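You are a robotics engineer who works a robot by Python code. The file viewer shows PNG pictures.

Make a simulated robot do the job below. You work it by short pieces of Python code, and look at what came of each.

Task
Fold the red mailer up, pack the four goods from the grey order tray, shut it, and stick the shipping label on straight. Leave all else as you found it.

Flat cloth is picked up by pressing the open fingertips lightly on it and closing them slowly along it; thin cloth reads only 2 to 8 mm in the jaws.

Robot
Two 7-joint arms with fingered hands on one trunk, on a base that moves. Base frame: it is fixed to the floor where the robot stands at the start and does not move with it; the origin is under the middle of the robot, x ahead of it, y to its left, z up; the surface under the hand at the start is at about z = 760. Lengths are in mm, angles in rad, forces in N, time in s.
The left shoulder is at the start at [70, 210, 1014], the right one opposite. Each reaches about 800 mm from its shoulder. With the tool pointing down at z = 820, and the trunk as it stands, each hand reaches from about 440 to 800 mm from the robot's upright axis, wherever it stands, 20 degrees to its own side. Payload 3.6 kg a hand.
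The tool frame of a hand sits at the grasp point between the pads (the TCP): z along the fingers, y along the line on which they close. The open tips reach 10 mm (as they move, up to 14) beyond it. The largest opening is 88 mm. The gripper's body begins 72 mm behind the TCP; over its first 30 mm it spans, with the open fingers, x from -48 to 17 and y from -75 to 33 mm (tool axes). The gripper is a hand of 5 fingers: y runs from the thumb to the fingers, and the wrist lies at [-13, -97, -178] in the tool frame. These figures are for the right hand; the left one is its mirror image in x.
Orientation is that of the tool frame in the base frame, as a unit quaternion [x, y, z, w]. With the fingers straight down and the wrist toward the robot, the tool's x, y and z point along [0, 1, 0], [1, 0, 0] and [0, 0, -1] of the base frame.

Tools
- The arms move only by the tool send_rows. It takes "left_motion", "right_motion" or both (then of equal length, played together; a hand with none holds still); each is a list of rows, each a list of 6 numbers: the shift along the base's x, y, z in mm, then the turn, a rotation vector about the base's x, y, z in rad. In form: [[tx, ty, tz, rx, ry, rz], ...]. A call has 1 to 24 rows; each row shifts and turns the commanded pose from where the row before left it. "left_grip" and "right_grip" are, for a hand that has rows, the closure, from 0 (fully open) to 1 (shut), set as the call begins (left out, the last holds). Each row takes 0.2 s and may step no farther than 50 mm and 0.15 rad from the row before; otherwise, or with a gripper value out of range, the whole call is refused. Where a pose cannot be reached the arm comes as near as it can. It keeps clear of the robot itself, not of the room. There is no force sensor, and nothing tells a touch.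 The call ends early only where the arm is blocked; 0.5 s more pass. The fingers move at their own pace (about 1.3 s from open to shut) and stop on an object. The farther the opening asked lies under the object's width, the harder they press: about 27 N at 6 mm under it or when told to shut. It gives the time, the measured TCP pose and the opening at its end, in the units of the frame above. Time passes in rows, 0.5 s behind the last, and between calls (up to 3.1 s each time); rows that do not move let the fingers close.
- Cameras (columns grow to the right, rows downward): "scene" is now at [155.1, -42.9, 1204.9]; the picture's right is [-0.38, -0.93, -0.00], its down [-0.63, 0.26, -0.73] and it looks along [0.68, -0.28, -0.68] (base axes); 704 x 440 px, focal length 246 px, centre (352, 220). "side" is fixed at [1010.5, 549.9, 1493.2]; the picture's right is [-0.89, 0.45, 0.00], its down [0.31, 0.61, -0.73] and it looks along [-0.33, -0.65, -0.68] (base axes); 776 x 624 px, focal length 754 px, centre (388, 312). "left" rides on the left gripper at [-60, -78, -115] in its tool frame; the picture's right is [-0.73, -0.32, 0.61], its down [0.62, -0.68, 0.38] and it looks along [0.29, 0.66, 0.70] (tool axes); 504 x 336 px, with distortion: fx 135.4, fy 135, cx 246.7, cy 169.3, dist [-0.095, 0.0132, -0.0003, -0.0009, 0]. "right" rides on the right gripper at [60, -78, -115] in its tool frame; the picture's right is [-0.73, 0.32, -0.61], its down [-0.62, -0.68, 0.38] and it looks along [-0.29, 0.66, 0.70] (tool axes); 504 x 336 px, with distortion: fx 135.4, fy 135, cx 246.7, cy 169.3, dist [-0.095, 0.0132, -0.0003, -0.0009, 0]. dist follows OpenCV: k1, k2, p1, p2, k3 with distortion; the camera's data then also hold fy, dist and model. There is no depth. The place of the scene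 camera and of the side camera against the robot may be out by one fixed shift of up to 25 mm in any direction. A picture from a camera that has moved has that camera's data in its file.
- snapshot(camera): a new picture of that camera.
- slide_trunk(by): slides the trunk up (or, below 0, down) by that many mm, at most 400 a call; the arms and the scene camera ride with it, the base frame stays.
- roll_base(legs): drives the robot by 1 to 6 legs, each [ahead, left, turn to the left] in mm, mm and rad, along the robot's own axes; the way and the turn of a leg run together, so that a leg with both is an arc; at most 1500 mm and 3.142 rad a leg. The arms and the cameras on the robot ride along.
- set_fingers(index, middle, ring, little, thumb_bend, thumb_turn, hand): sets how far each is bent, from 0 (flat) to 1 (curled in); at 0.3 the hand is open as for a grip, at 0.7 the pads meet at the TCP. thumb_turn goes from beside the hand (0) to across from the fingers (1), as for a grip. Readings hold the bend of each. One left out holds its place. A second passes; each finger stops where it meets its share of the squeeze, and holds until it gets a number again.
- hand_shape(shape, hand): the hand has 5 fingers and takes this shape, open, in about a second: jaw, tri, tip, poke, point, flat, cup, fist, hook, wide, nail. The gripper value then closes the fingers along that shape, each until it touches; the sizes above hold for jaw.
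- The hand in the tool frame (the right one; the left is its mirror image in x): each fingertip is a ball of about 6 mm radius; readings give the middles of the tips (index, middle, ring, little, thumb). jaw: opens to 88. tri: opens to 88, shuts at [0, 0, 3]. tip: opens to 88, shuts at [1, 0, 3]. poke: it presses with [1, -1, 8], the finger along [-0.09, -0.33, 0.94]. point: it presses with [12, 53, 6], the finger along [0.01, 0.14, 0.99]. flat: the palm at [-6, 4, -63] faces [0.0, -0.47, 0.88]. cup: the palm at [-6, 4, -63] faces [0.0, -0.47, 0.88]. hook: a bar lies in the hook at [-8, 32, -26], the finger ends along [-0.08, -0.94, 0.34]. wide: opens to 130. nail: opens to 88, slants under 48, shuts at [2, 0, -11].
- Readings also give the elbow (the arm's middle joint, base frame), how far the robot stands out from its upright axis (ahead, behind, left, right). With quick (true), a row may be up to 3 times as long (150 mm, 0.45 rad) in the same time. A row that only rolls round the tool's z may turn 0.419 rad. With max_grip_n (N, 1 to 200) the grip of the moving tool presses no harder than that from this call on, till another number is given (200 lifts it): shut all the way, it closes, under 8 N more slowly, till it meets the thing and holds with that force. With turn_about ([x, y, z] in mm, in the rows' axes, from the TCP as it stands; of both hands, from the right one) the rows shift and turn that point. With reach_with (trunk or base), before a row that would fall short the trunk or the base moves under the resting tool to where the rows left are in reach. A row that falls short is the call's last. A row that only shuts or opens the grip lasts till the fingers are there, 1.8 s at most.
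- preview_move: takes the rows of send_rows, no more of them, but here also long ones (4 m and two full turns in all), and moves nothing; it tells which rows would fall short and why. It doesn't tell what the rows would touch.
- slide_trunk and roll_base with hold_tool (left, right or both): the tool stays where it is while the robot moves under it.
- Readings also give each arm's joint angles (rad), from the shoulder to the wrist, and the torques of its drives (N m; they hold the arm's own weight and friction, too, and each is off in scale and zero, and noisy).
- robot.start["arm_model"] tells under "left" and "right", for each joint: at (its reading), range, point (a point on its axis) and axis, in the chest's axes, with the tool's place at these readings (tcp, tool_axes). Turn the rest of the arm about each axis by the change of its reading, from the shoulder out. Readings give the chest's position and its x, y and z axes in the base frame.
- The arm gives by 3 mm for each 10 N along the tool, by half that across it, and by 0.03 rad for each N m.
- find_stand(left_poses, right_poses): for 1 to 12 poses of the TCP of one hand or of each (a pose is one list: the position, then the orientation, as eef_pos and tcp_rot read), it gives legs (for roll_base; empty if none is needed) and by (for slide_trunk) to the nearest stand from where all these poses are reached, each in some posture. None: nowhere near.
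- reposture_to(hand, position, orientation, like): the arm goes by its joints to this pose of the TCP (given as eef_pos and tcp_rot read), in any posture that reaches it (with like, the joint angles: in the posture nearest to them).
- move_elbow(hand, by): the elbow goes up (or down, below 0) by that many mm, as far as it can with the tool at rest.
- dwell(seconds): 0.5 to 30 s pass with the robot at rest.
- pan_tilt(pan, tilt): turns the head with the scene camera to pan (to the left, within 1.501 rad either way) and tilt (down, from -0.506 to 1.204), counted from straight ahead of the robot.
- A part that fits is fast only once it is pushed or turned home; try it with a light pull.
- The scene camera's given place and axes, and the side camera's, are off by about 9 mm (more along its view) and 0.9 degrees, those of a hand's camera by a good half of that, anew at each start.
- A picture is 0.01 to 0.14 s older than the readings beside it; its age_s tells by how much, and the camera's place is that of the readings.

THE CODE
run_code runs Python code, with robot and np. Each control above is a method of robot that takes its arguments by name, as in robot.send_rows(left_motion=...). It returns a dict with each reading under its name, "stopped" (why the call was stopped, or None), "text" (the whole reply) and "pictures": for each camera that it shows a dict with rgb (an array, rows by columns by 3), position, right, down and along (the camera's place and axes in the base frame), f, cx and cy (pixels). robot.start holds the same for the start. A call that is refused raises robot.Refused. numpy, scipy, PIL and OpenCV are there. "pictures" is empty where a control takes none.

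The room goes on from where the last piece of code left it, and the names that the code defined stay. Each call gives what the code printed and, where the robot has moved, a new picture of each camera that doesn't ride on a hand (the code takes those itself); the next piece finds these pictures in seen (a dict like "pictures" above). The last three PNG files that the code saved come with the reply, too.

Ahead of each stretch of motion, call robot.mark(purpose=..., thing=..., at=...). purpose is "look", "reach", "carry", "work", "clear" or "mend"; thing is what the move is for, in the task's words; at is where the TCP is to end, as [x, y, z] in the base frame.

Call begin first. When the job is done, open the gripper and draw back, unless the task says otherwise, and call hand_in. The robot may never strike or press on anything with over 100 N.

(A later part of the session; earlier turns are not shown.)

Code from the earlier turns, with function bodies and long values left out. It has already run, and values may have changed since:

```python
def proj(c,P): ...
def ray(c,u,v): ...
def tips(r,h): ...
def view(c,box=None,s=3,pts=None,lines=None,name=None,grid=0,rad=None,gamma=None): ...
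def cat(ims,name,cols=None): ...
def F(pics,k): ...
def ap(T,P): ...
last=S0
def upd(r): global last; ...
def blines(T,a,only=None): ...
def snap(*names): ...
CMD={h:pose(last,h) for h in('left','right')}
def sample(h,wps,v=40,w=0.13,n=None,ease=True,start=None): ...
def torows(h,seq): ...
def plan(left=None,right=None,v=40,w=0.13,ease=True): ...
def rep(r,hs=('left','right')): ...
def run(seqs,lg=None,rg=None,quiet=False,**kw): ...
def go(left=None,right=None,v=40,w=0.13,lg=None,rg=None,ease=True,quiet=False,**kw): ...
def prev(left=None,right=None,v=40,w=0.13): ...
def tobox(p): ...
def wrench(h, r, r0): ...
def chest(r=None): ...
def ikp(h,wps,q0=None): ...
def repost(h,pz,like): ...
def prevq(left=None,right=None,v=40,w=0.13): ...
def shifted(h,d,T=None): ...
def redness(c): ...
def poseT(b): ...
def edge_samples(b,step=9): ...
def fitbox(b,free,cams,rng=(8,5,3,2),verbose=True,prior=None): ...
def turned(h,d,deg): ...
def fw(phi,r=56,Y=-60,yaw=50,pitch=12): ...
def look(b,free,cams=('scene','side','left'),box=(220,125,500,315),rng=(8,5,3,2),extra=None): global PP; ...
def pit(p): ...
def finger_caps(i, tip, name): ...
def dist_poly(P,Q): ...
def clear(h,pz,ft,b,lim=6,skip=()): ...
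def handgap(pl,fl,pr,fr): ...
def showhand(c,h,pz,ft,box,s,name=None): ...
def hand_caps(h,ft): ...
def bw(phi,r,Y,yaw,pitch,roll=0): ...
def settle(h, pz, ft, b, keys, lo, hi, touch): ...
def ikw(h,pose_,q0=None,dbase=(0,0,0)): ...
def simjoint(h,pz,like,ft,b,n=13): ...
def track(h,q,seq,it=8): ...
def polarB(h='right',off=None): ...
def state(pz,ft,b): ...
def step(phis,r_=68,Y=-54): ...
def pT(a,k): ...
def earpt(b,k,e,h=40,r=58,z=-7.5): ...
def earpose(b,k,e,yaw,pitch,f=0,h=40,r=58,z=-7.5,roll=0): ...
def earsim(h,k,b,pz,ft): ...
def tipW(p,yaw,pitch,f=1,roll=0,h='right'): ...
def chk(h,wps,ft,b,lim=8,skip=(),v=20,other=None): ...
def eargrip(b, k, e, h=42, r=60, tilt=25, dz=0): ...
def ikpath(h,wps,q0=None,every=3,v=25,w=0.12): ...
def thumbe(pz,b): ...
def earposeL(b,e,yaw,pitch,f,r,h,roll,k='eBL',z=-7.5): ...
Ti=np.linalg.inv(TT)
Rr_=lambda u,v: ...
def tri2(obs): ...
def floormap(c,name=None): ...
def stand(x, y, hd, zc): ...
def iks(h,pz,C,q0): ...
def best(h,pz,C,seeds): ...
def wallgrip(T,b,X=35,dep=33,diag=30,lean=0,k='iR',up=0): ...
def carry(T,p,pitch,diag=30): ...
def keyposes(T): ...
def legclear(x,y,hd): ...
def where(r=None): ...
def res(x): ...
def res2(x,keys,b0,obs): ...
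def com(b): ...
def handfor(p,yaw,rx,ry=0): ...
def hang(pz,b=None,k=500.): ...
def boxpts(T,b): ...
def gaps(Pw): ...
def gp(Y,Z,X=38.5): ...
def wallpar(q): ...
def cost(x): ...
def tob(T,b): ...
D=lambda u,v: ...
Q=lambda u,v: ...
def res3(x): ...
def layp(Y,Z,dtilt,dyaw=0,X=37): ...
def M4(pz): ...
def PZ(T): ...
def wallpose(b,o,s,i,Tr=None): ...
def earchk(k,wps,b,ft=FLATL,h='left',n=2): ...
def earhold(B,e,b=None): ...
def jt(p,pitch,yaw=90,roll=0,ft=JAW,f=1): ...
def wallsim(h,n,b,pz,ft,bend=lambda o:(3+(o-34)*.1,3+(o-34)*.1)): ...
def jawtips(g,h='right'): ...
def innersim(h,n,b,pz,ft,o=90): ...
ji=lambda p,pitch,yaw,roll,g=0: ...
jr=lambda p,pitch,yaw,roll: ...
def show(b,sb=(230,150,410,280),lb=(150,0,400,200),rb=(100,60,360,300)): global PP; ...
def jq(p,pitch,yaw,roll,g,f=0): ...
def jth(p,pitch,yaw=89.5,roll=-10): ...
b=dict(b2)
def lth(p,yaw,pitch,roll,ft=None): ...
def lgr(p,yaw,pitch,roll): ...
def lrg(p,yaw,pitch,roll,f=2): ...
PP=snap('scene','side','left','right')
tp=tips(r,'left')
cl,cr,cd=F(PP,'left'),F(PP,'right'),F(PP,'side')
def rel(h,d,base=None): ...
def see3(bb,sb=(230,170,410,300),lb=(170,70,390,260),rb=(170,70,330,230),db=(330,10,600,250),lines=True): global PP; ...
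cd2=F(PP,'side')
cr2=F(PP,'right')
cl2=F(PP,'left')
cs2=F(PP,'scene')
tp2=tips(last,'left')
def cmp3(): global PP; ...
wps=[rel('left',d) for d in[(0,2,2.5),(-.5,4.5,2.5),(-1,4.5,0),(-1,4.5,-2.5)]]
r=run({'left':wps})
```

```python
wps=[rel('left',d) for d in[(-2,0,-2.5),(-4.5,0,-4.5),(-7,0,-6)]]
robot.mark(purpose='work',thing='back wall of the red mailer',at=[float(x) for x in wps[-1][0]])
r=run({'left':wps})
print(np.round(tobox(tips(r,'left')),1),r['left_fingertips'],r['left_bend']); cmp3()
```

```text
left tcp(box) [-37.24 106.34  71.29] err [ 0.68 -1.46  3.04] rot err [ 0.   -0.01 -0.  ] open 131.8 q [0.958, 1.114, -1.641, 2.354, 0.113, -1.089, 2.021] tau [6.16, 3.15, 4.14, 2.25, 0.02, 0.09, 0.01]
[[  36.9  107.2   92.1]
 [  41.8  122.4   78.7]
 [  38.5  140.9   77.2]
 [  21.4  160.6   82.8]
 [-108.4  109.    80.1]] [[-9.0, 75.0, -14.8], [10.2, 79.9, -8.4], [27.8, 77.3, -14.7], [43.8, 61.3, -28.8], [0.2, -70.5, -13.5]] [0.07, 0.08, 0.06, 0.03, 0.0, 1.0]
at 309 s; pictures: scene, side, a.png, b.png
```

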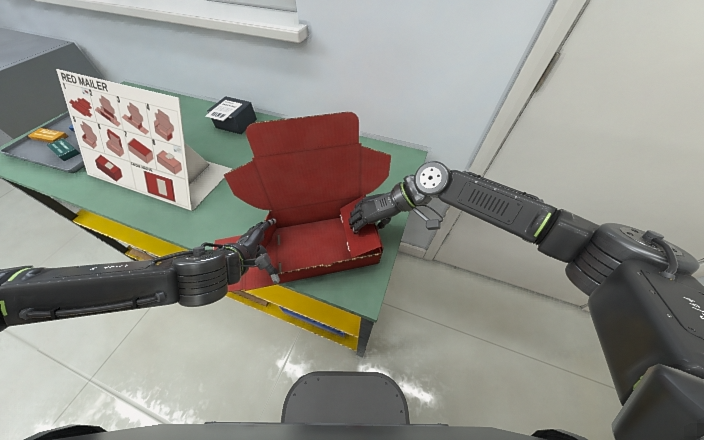

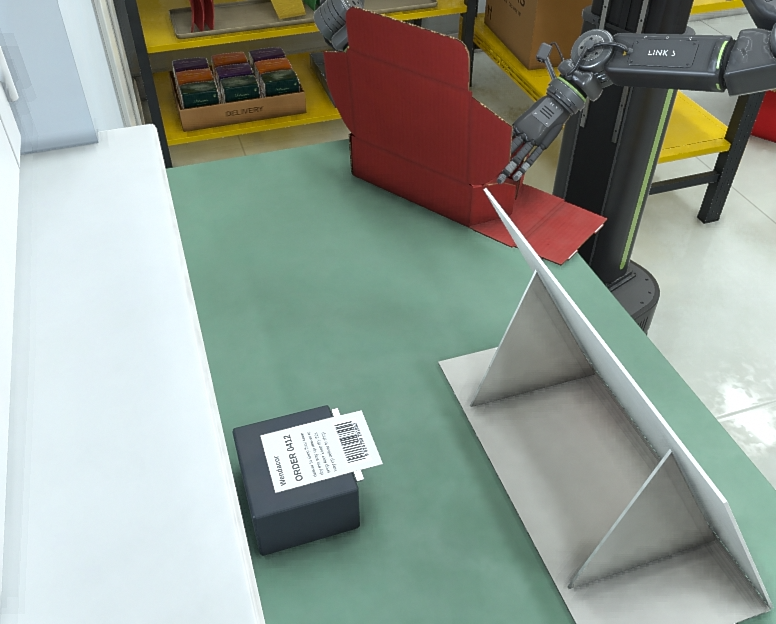

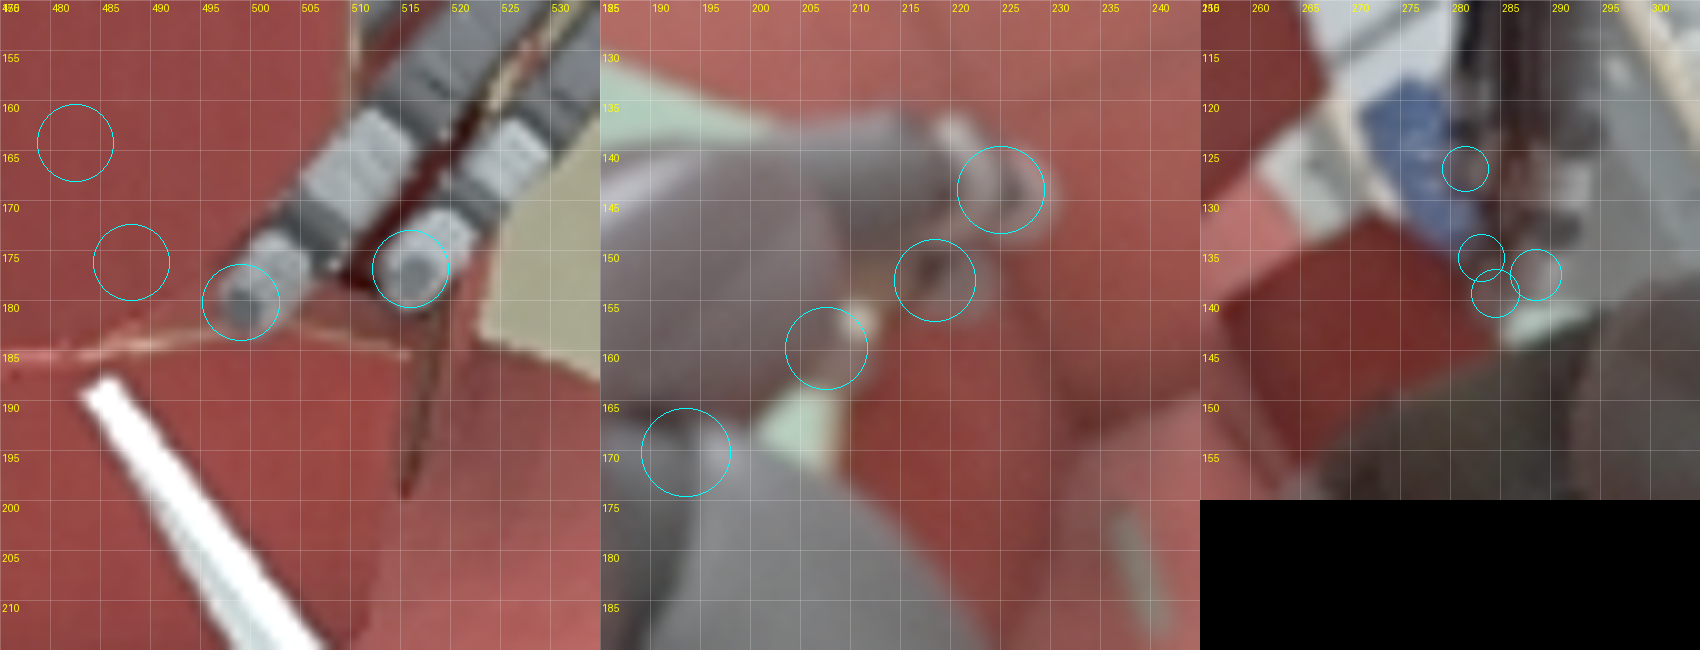

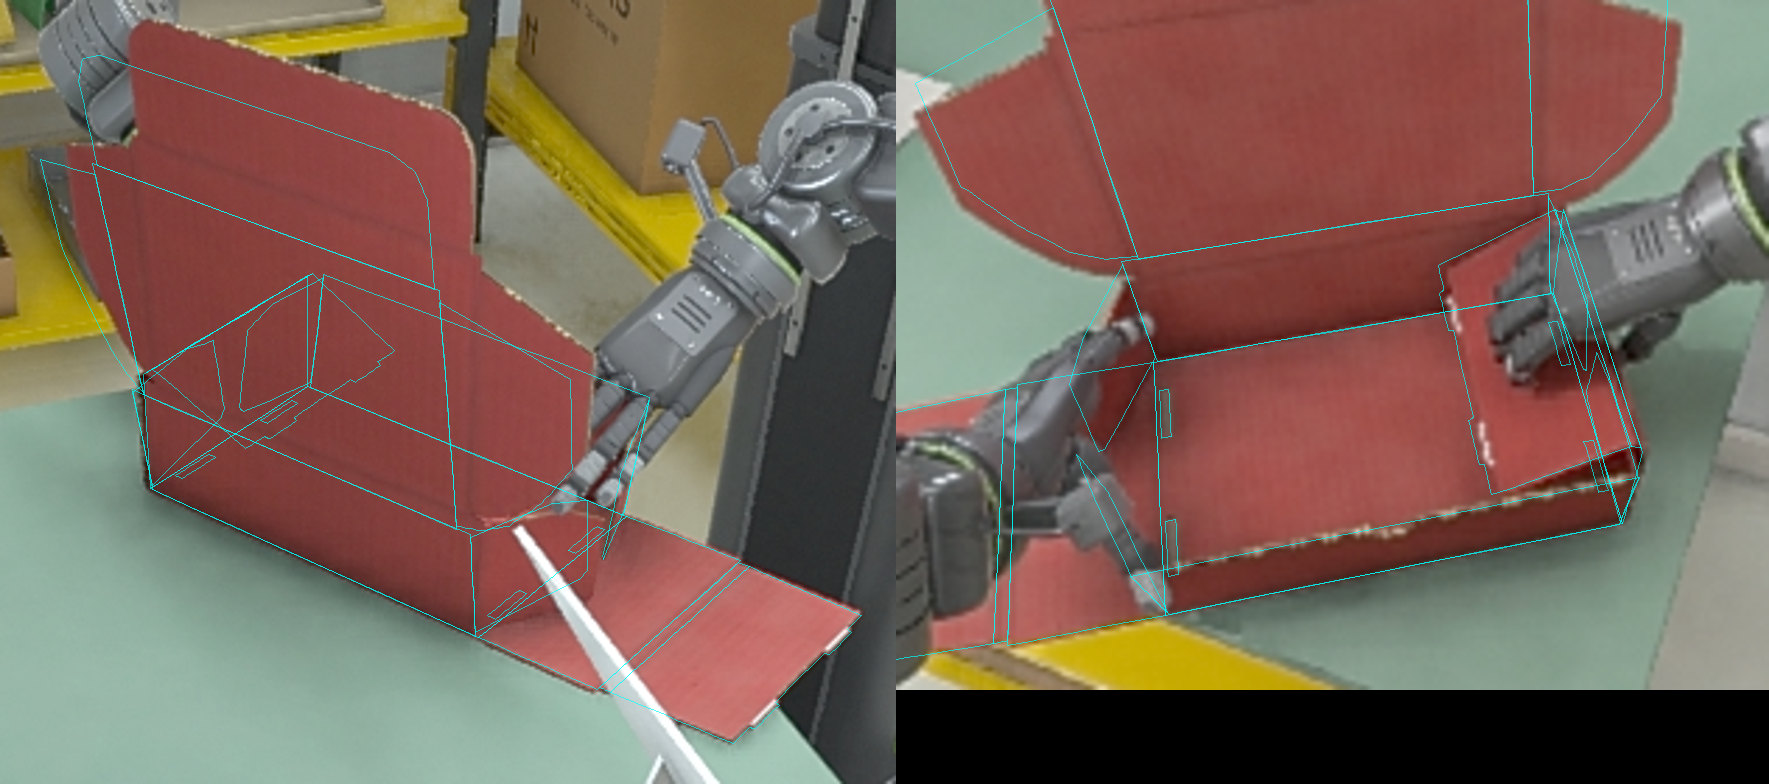

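```python
b.update(B=85,lid=-1.5)
bb=fitbox(b,['x','y','yaw','B','dL','dR','tuck'],[F(PP,'scene'),F(PP,'side')],rng=(6,3,2))
bb=fitbox(bb,['B','lid','F'],[F(PP,'scene'),F(PP,'side')],rng=(3,2))
see3(bb)
```

```text
n [101, 77] med 0.43 {'x': (-51.6, 0.9), 'y': (-51.8, 0.6), 'yaw': (32.0, 0.2), 'B': (87.1, 0.4), 'dL': (-0.1, 1.5), 'dR': (12.1, 1.8), 'tuck': (-3.0, 1.5)}
n [101, 79] med 0.45 {'B': (87.4, 0.6), 'lid': (-1.9, 0.8), 'F': (79.5, 8.1)}
at 310 s; pictures: a.png, b.png, c.png
```

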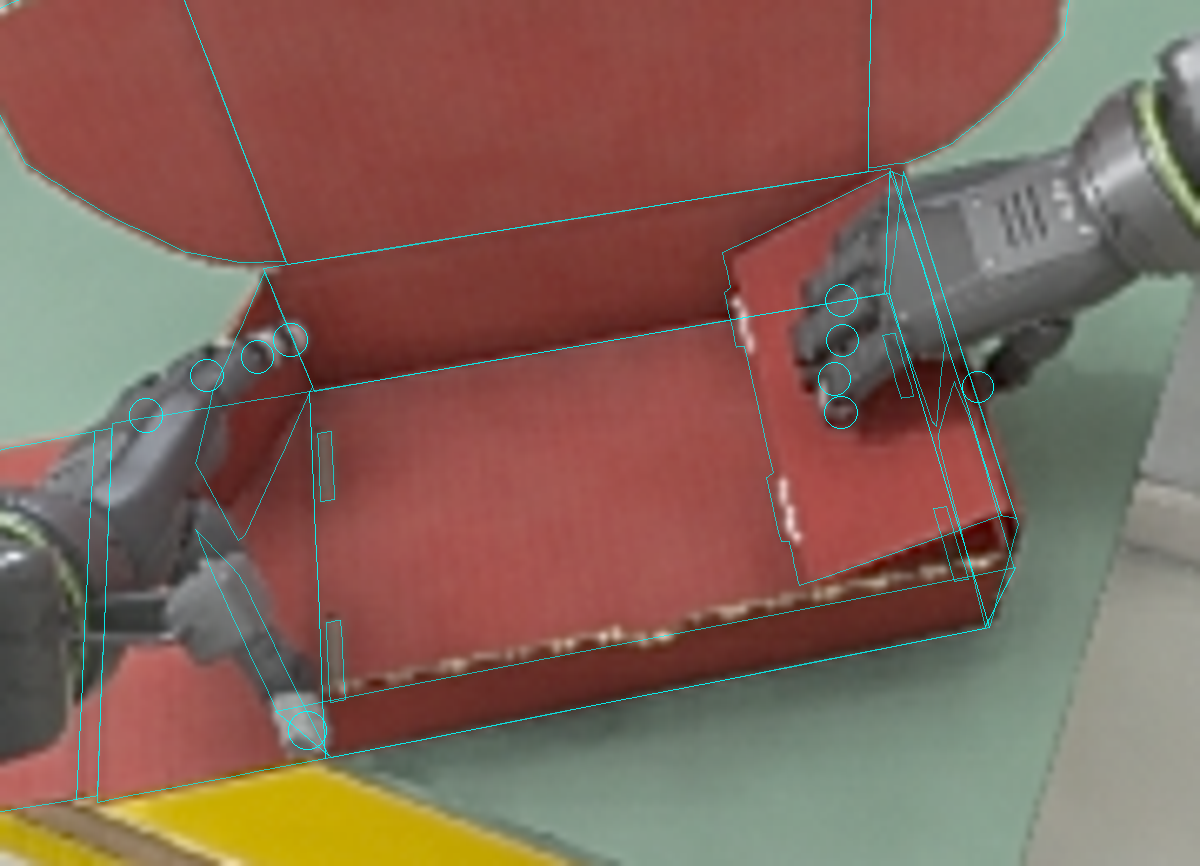

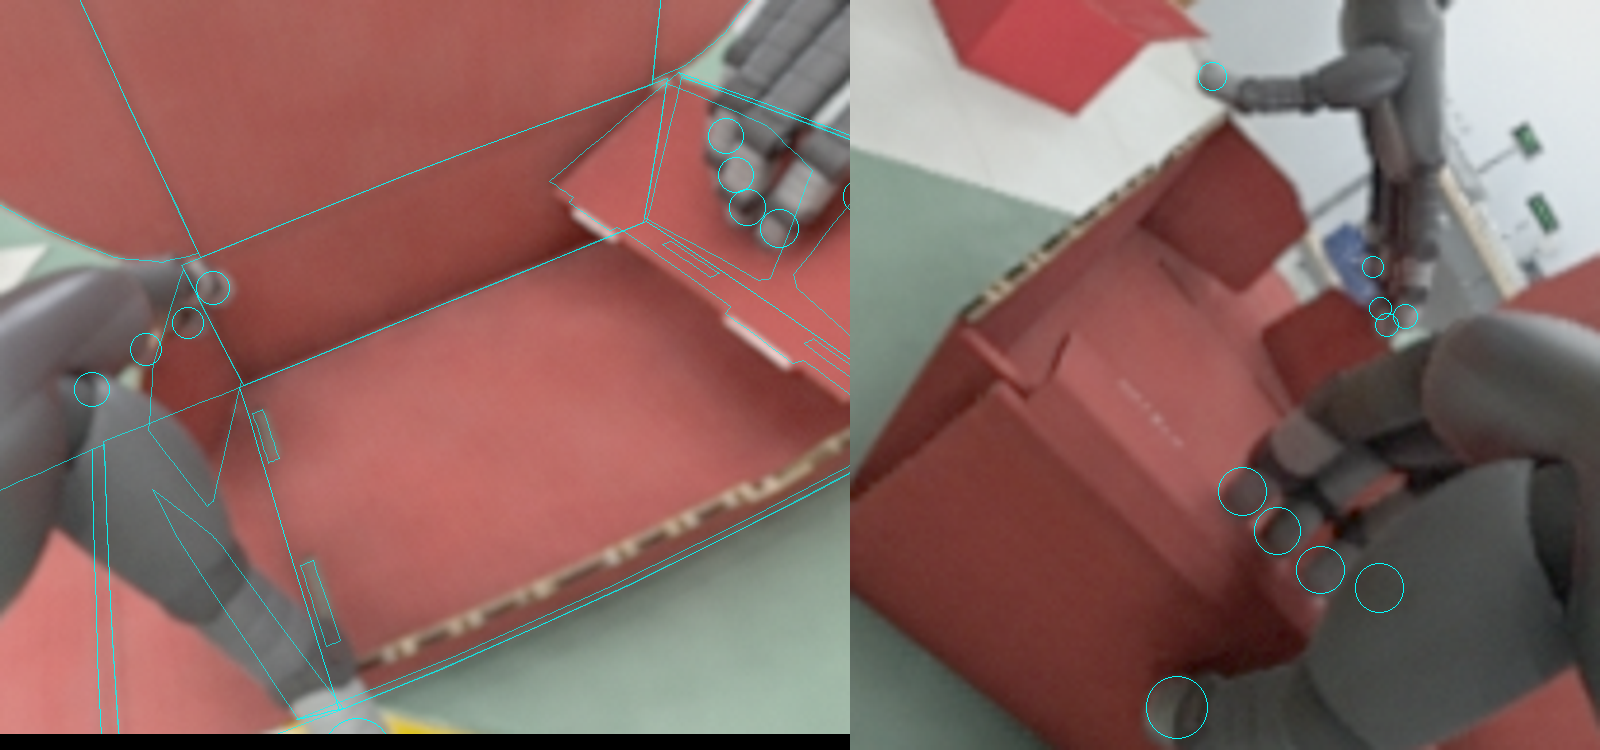

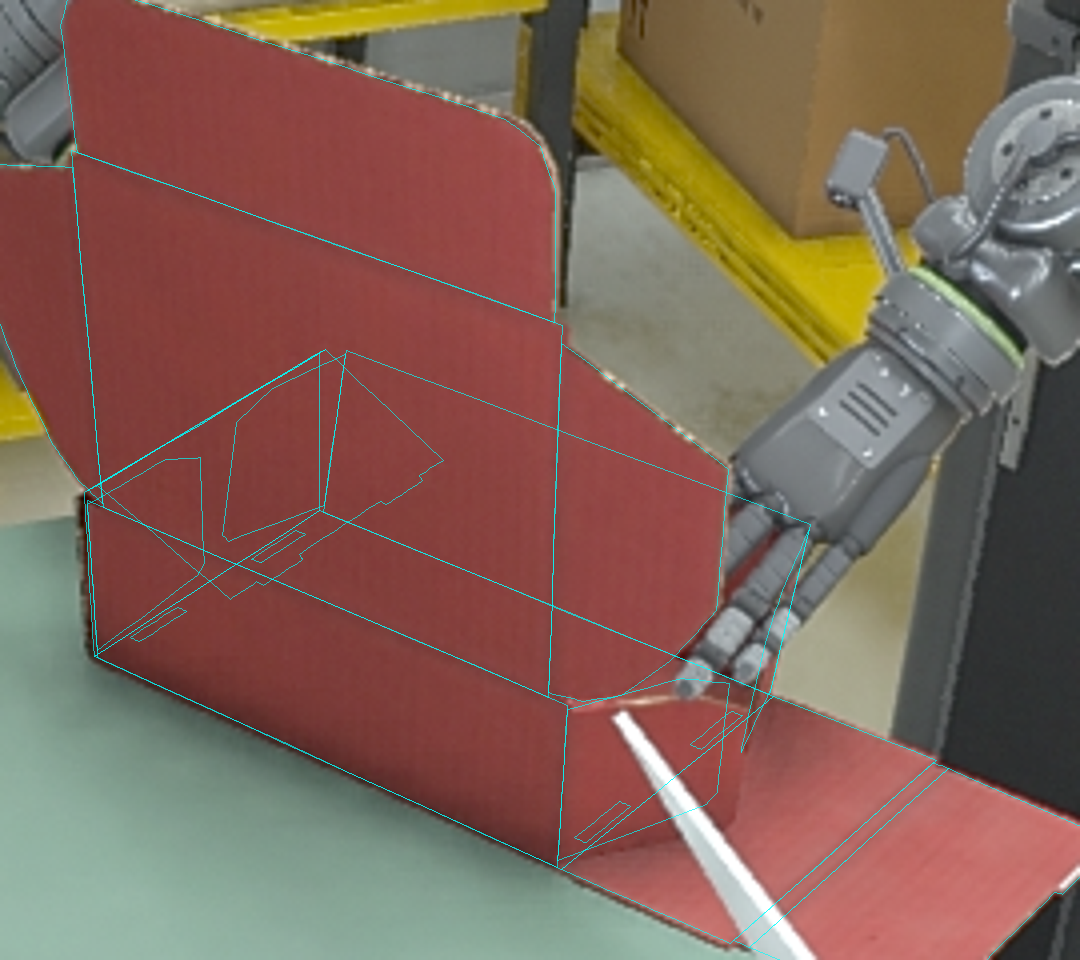

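```python
b=dict(bb); b['F']=82
robot.mark(purpose='work',thing='front wall of the red mailer',at=[float(x) for x in CMD['left'][0]])
P0_=PP
r=upd(robot.set_fingers(thumb_bend=0.16,hand='left'))
print(np.round(tobox(tips(r,'left')),1),r['left_fingertips'],r['left_bend']); rep(r)
see3(b,lb=(170,100,420,336))
```

```text
[[ 36.4 108.8  90. ]
 [ 41.2 123.9  76.5]
 [ 40.2 144.9  77.5]
 [ 20.8 162.1  80.6]
 [-94.8 122.1  64.5]] [[-9.0, 75.0, -14.8], [10.2, 79.9, -8.4], [29.0, 79.8, -18.0], [43.8, 61.3, -28.8], [16.5, -56.4, -3.9]] [0.07, 0.08, 0.01, 0.03, 0.2, 1.0]
left tcp(box) [-37.9  107.83  69.89] err [0.02 0.02 1.64] rot err [-0. -0. -0.] open 119.0 q [0.958, 1.115, -1.642, 2.353, 0.122, -1.08, 2.021] tau [7.71, 3.85, 5.43, 3.11, -0.48, 0.0, -0.07]
right tcp(box) [ -14.31 -110.1    66.99] err [ 0.15 -2.01 -0.55] rot err [-0.    0.   -0.01] open 40.0 q [1.012, 0.688, -1.335, 1.56, 1.908, -0.911, -1.323] tau [11.4, 3.82, 4.69, 2.01, 0.35, 0.17, 0.07]
at 312 s; pictures: scene, side, a.png, b.png, c.png
```

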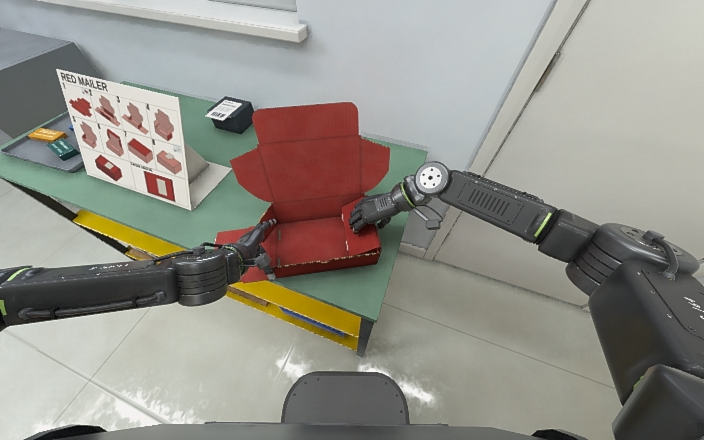

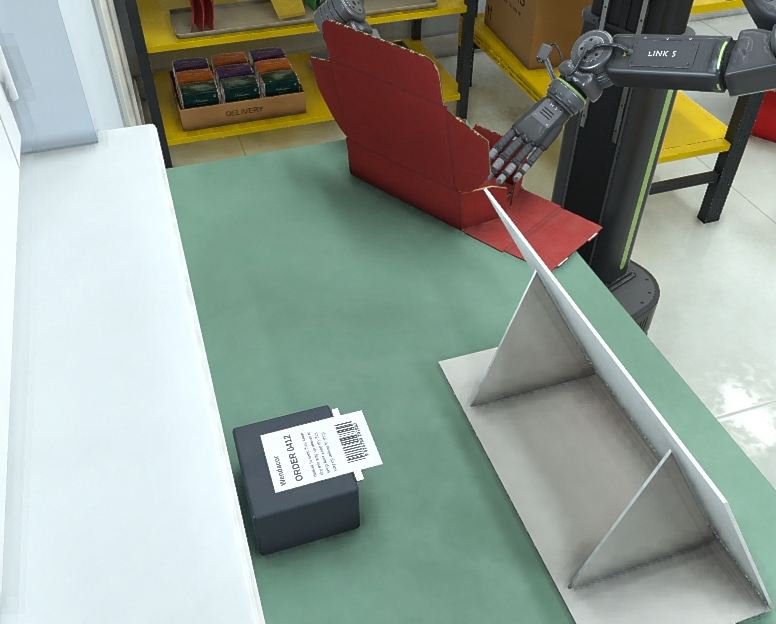

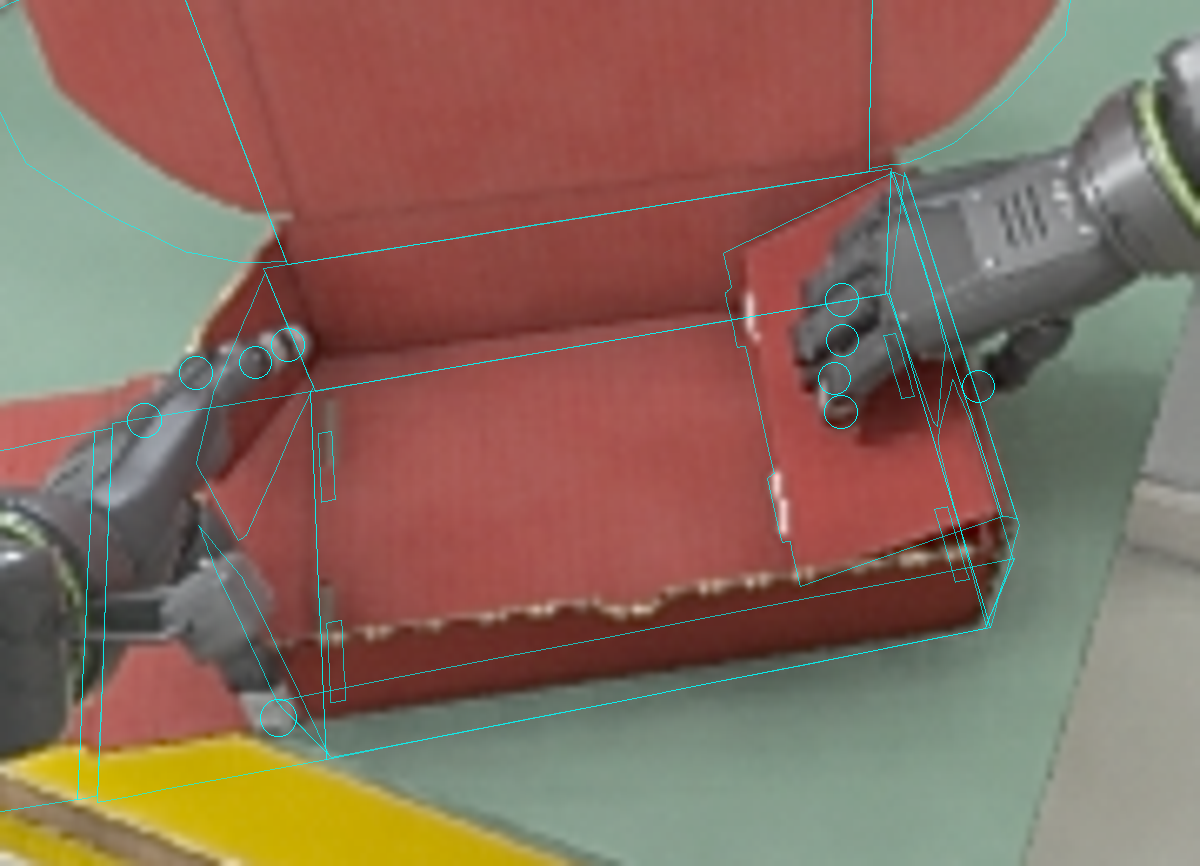

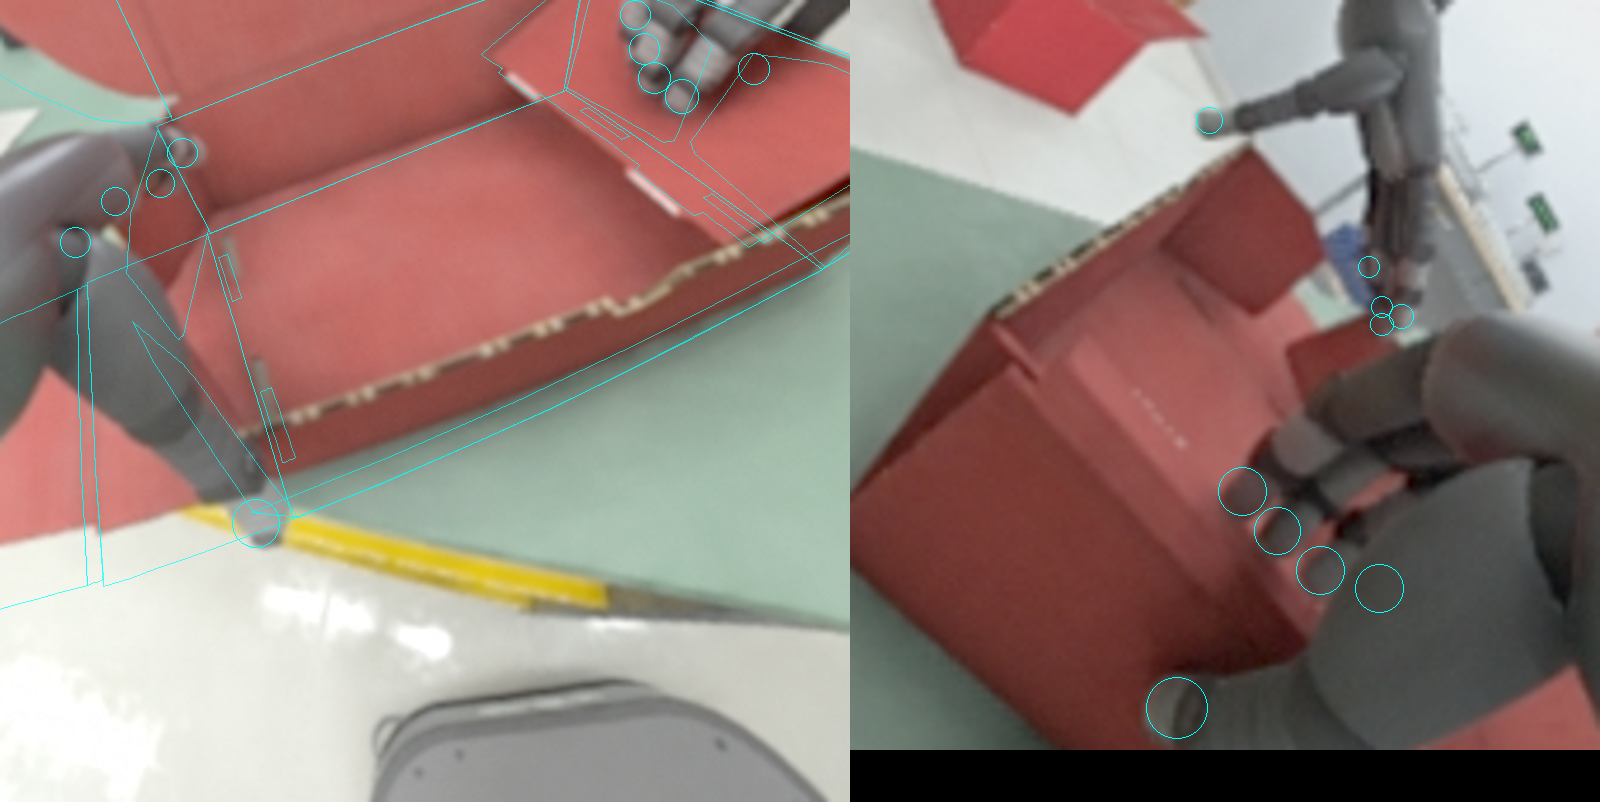

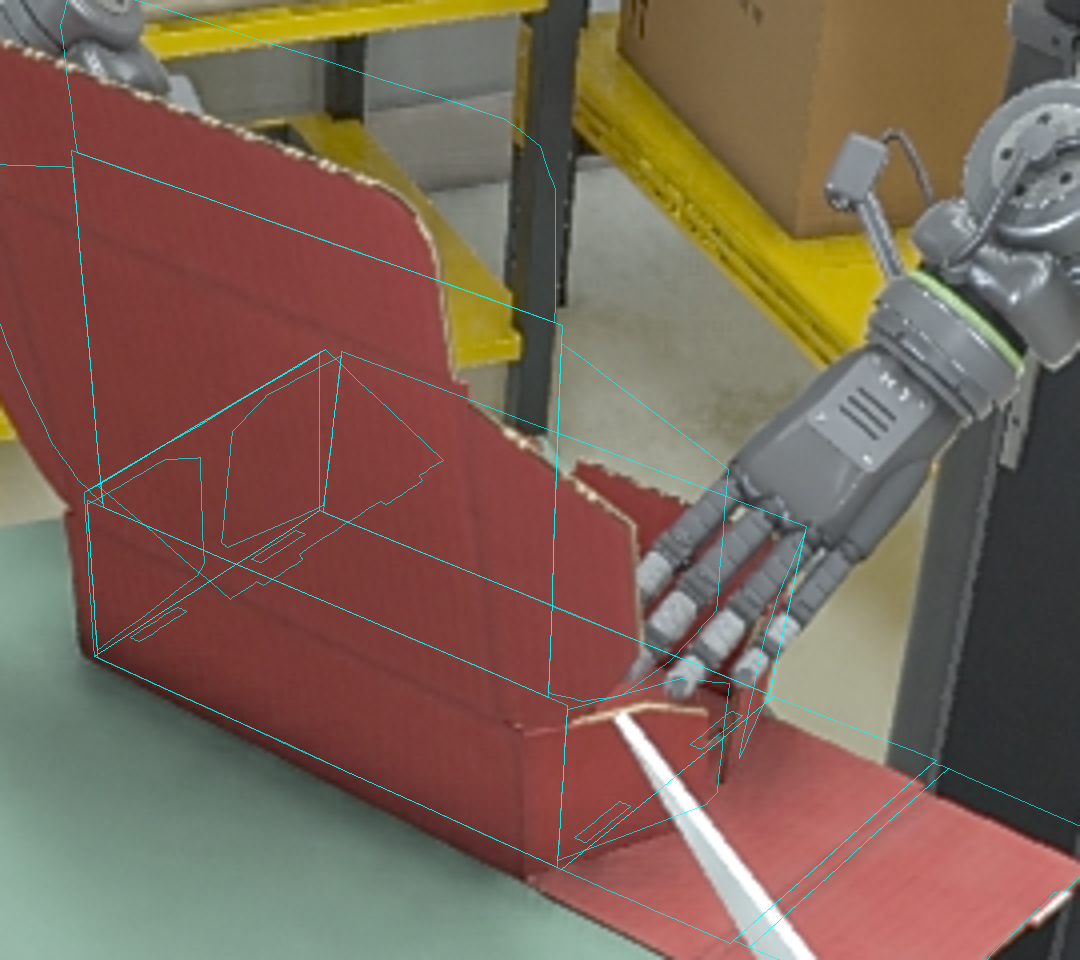

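```python
b1=dict(b); T=poseT(b)
c=ap(Ti,ap(T,(9,0,0))); b1.update(x=c[0],y=c[1],yaw=b['yaw']-4.3,B=79,F=83,eBL=64,eFL=70)
b1=fitbox(b1,['x','y','yaw','B','dL','dR','tuck','oL'],[F(PP,'scene'),F(PP,'side')],rng=(8,5,3,2))
b1=fitbox(b1,['F','B','lid'],[F(PP,'scene'),F(PP,'side'),F(PP,'left')],rng=(4,3,2))
see3(b1,lb=(170,100,420,336))
```

```text
n [109, 95] med 0.42 {'x': (-45.5, 0.6), 'y': (-47.7, 0.6), 'yaw': (28.6, 0.2), 'B': (79.0, 0.3), 'dL': (1.5, 1.9), 'dR': (13.1, 1.0), 'tuck': (-3.4, 1.4), 'oL': (1.0, 0.5)}
n [108, 97, 88] med 0.57 {'F': (86.2, 0.6), 'B': (79.2, 0.5), 'lid': (-2.2, 0.7)}
at 312 s; pictures: a.png, b.png, c.png
```

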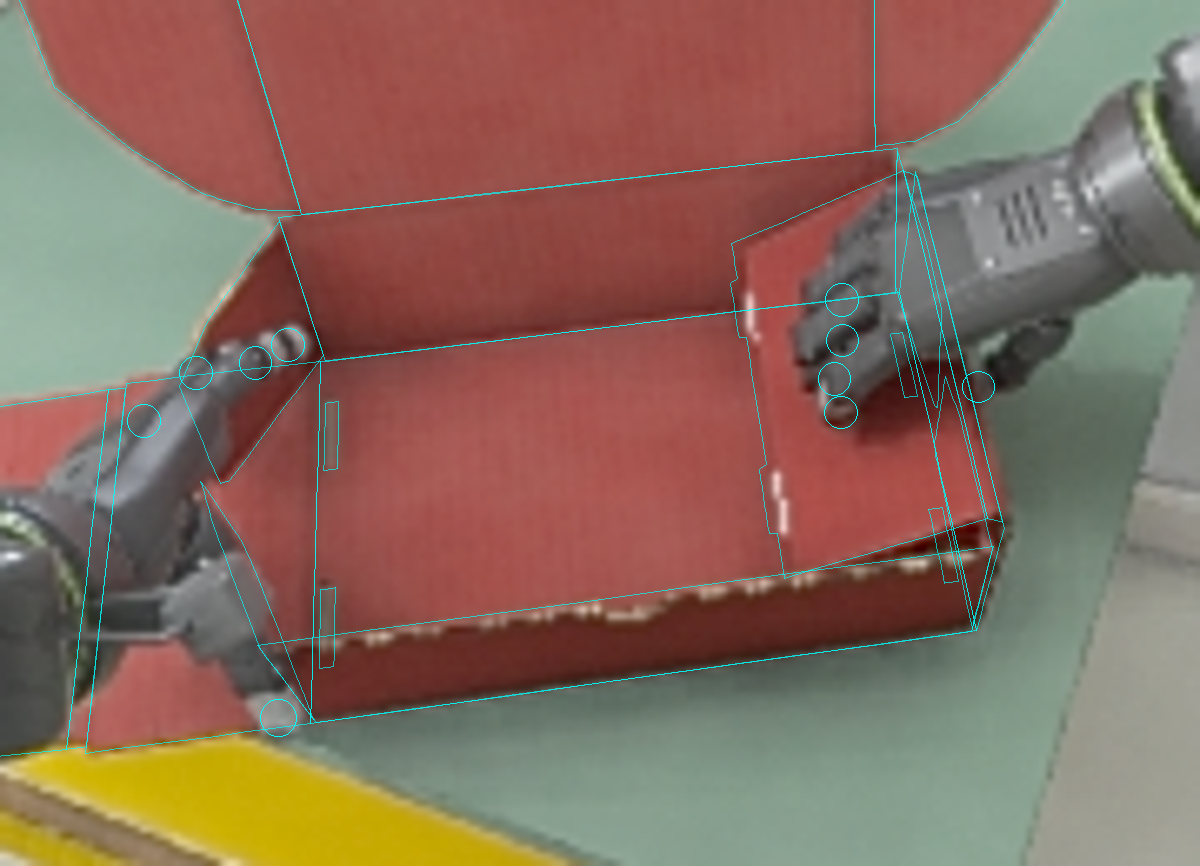

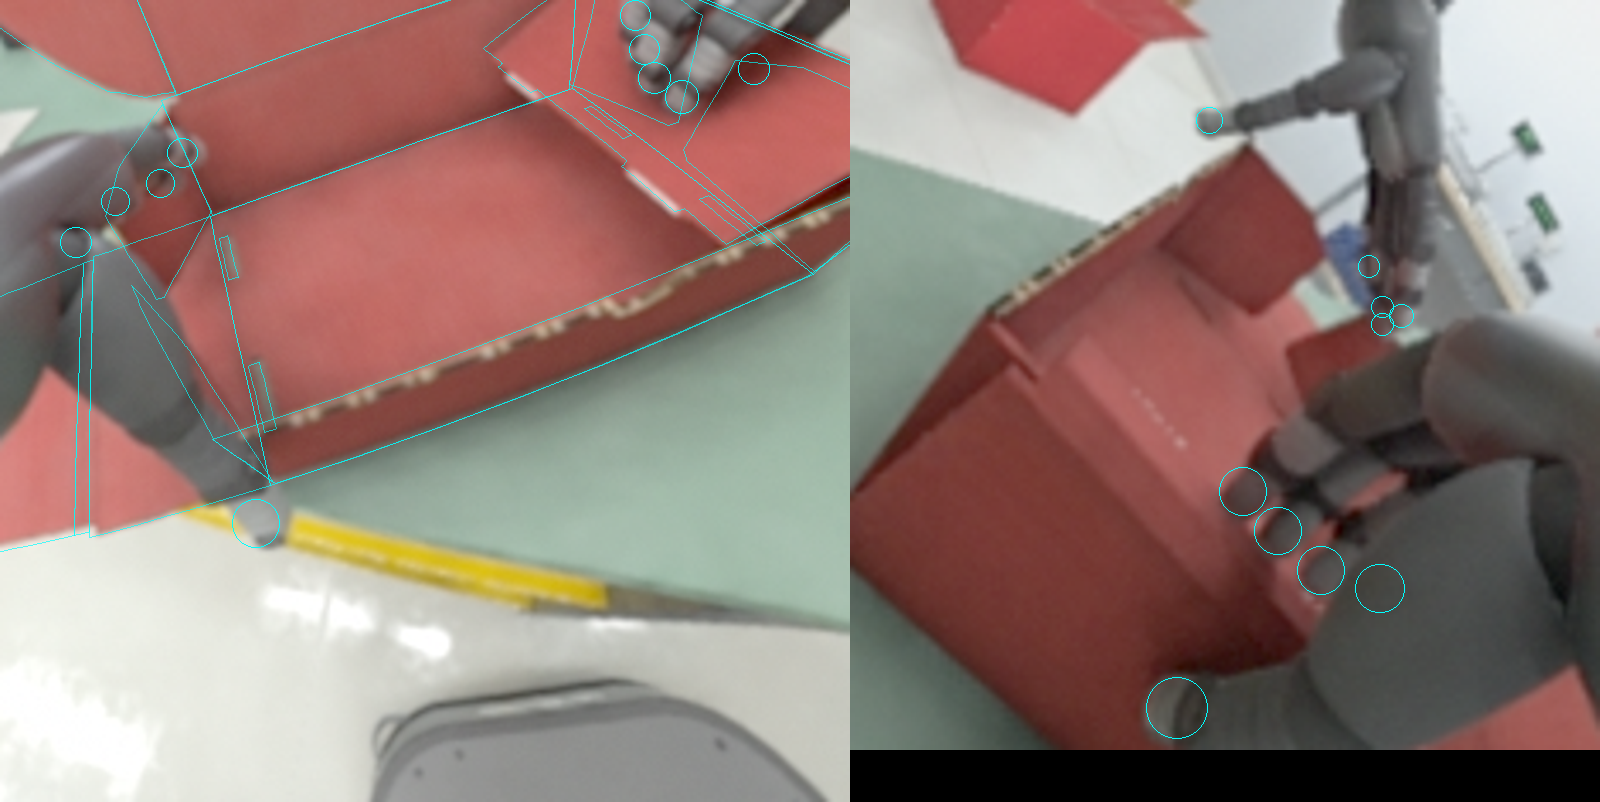

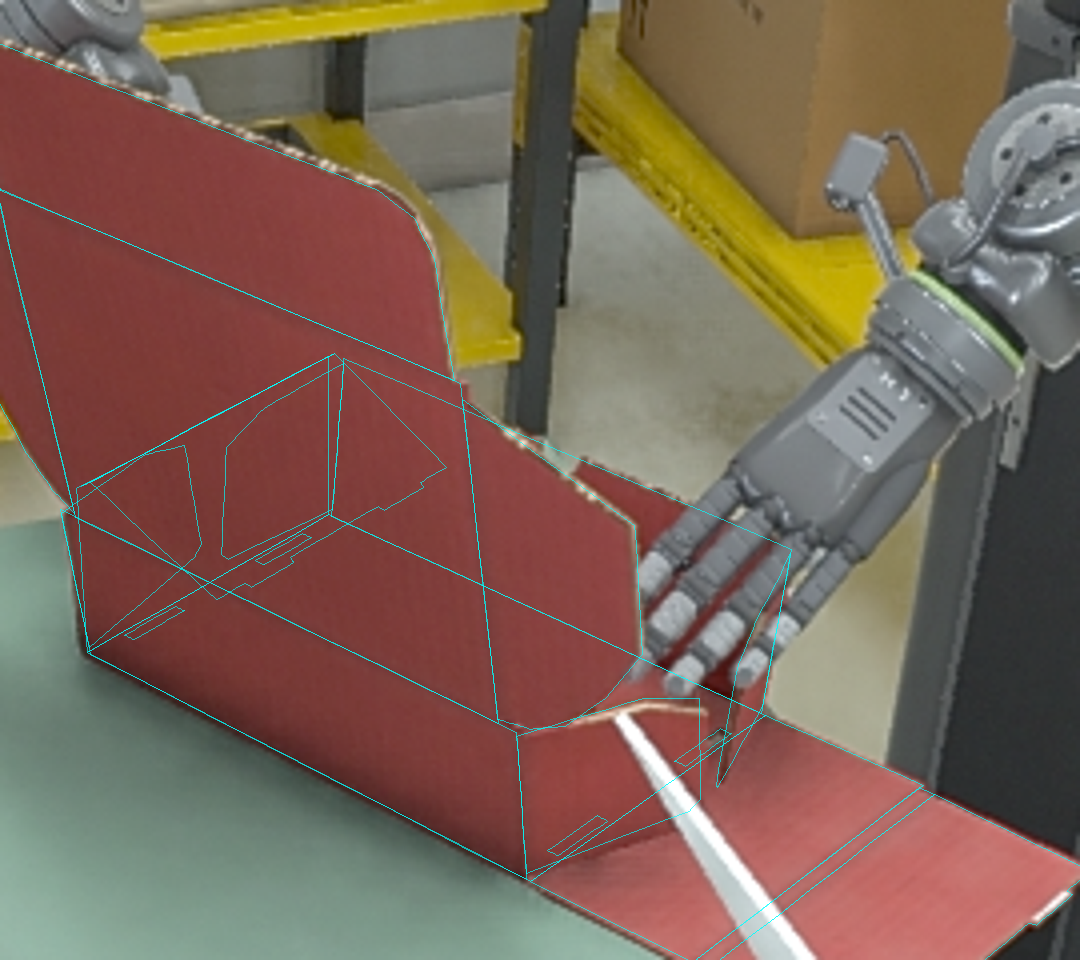

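```python
def atz(c,u,v,z,T):
    Tn=np.linalg.inv(T); p0=ap(Tn,np.asarray(c['position'],float)); d=Tn[:3,:3]@ray(c,u,v); return p0+d*(z-p0[2])/d[2]
def brightX(c,T,Ys,z=77.,X0=-110,X1=-75):
    im=np.asarray(c['rgb']).astype(float); from scipy.ndimage import map_coordinates
    Xs=np.arange(X0,X1,.25); out=[]
    for Ya,Yb in Ys:
        prof=[]
        for X in Xs:
            uv=proj(c,ap(T,np.array([[X,y,z] for y in np.linspace(Ya,Yb,40)])))
            prof.append(map_coordinates(im[...,1],[uv[:,1]-.5,uv[:,0]-.5],order=1).mean())
        out.append(Xs[int(np.argmax(prof))])
    return out
for nm,P_,bb_ in(('before',P0_,bb),('now',PP,b1)):
    T=poseT(bb_)
    print(nm,[ (k,brightX(F(P_,k),T,[(30,90),(-80,-30)],X0=-100)) for k in('scene','left')])
cat([view(F(P0_,'right'),(170,80,290,190),7,gamma=.55,grid=10),view(F(PP,'right'),(170,80,290,190),7,gamma=.55,grid=10)],'a.png')
TB=poseT(b1); BX=dict(b1); print(np.round(tobox(tips(last,'left')),1),np.round(tobox(tips(last,'right')),1))
```

```text
before [('scene', [np.float64(-91.0), np.float64(-91.25)]), ('left', [np.float64(-89.5), np.float64(-100.0)])]
now [('scene', [np.float64(-88.25), np.float64(-88.25)]), ('left', [np.float64(-87.5), np.float64(-87.75)])]
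[[  24.8  113.9   90. ]
 [  28.7  129.2   76.5]
 [  26.4  150.2   77.5]
 [   6.1  166.1   80.6]
 [-106.9  119.2   64.5]] [[ -19.6  -81.4   68.7]
 [  -5.   -81.4   69.3]
 [   7.9  -86.3   74.7]
 [  18.6  -87.7   85.7]
 [  -9.2 -135.9   58. ]]
at 312 s; pictures: a.png
```

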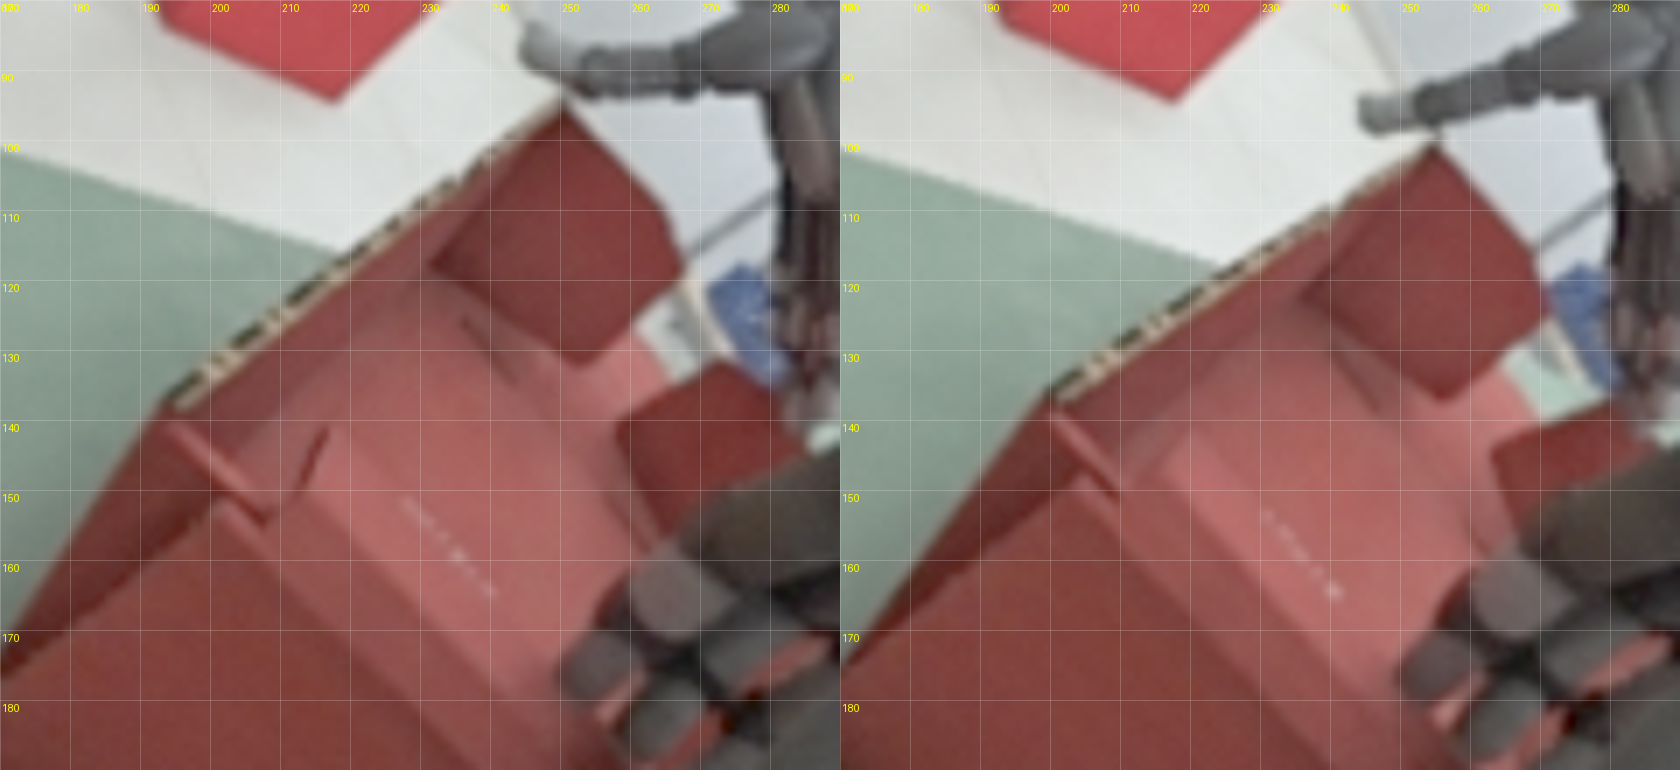

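```python
b=dict(b1); b.update(F=85,eBL=62)
SP=np.array([[-9.0,75.0,-14.8],[10.2,79.9,-8.4],[27.5,78.6,-16.3],[43.8,61.3,-28.8],[16.5,-56.4,-3.9]])
print(tobox(CMD['left'][0]+CMD['left'][1]@SP[2]))
OL=(6,-4,-24)
wps=[lrg((26,147,90),5.5,-1,-24),lrg((35,146,94),*OL),lrg((47,143.5,94),*OL),lrg((47,143.5,89),*OL)]
for pz in wps: print(np.round(tobox(pz[0]+SP@pz[1].T)).tolist(),clear('left',pz,SP,b,lim=10))
ikp('left',wps,last['left_joint angles'])
robot.mark(purpose='mend',thing='back ear of the red mailer',at=[float(x) for x in wps[-1][0]])
r=go(left=wps,v=9,ease=False)
print(np.round(tobox(tips(r,'left')),1),r['left_fingertips'],r['left_bend'])
def cmp3(db=(465,150,525,215)):
    global PP
    PP=snap('scene','side','left','right'); tp=tips(last,'left')
    cat([view(F(PP,'side'),db,10,pts=tp,rad=6,gamma=.7,grid=5),view(F(PP,'left'),(185,125,245,190),10,pts=tp,rad=6,gamma=.55,grid=5),view(F(PP,'right'),(235,85,305,160),8.6,pts=tp,rad=6,gamma=.6,grid=5)],'a.png')
    L=blines(poseT(b),b)
    cat([view(F(PP,'side'),(300,0,620,280),2.8,lines=L,gamma=.7),view(F(PP,'scene'),(220,150,410,300),4.6,lines=L,gamma=.7)],'b.png')
cmp3()
```

```text
[ 25.36 148.13  75.07]
[[26.0, 113.0, 104.0], [29.0, 128.0, 90.0], [26.0, 147.0, 90.0], [7.0, 165.0, 95.0], [-107.0, 120.0, 85.0]] 
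[[35.0, 112.0, 108.0], [38.0, 127.0, 94.0], [35.0, 146.0, 94.0], [17.0, 165.0, 100.0], [-99.0, 121.0, 96.0]] 
[[47.0, 109.0, 108.0], [50.0, 125.0, 94.0], [47.0, 144.0, 94.0], [29.0, 162.0, 100.0], [-87.0, 118.0, 96.0]] F:thumb 10 | eBL:ring 7
[[47.0, 109.0, 103.0], [50.0, 125.0, 89.0], [47.0, 144.0, 89.0], [29.0, 162.0, 95.0], [-87.0, 118.0, 91.0]] F:thumb 5 | eFL:thumb 7 | eBL:ring 3
ep   0 er 0.00 mg 0.14 [ 0.69  1.12 -1.25  2.37  0.3  -1.12  1.79] elbow [-231.  463.  284.] wrist [-151.  184.  246.]
ep   0 er 0.00 mg 0.17 [ 0.74  1.12 -1.23  2.34  0.44 -1.1   1.73] elbow [-225.  462.  291.] wrist [-134.  186.  258.]
ep   0 er 0.00 mg 0.21 [ 0.77  1.1  -1.24  2.3   0.47 -1.09  1.71] elbow [-218.  457.  290.] wrist [-122.  183.  258.]
ep   0 er 0.00 mg 0.22 [ 0.75  1.09 -1.23  2.29  0.45 -1.08  1.71] elbow [-220.  457.  287.] wrist [-122.  183.  253.]
left tcp(box) [-29.04 105.15  92.59] err [-0.01 -0.69  2.25] rot err [0.   0.   0.01] open 120.3 q [1.094, 1.117, -1.62, 2.295, 0.431, -1.014, 1.885] tau [8.2, 2.18, 6.14, 2.22, -0.45, 0.1, -0.01]
[[ 46.9 109.1 104.8]
 [ 49.6 124.3  90.9]
 [ 48.  143.9  91.9]
 [ 28.3 161.7  97.1]
 [-87.5 113.1  95.4]] [[-9.0, 75.0, -14.8], [10.2, 79.9, -8.4], [27.7, 79.8, -17.3], [43.8, 61.3, -28.8], [12.0, -57.7, -4.2]] [0.07, 0.08, 0.01, 0.03, 0.24, 1.0]
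at 314 s; pictures: scene, side, a.png, b.png
```

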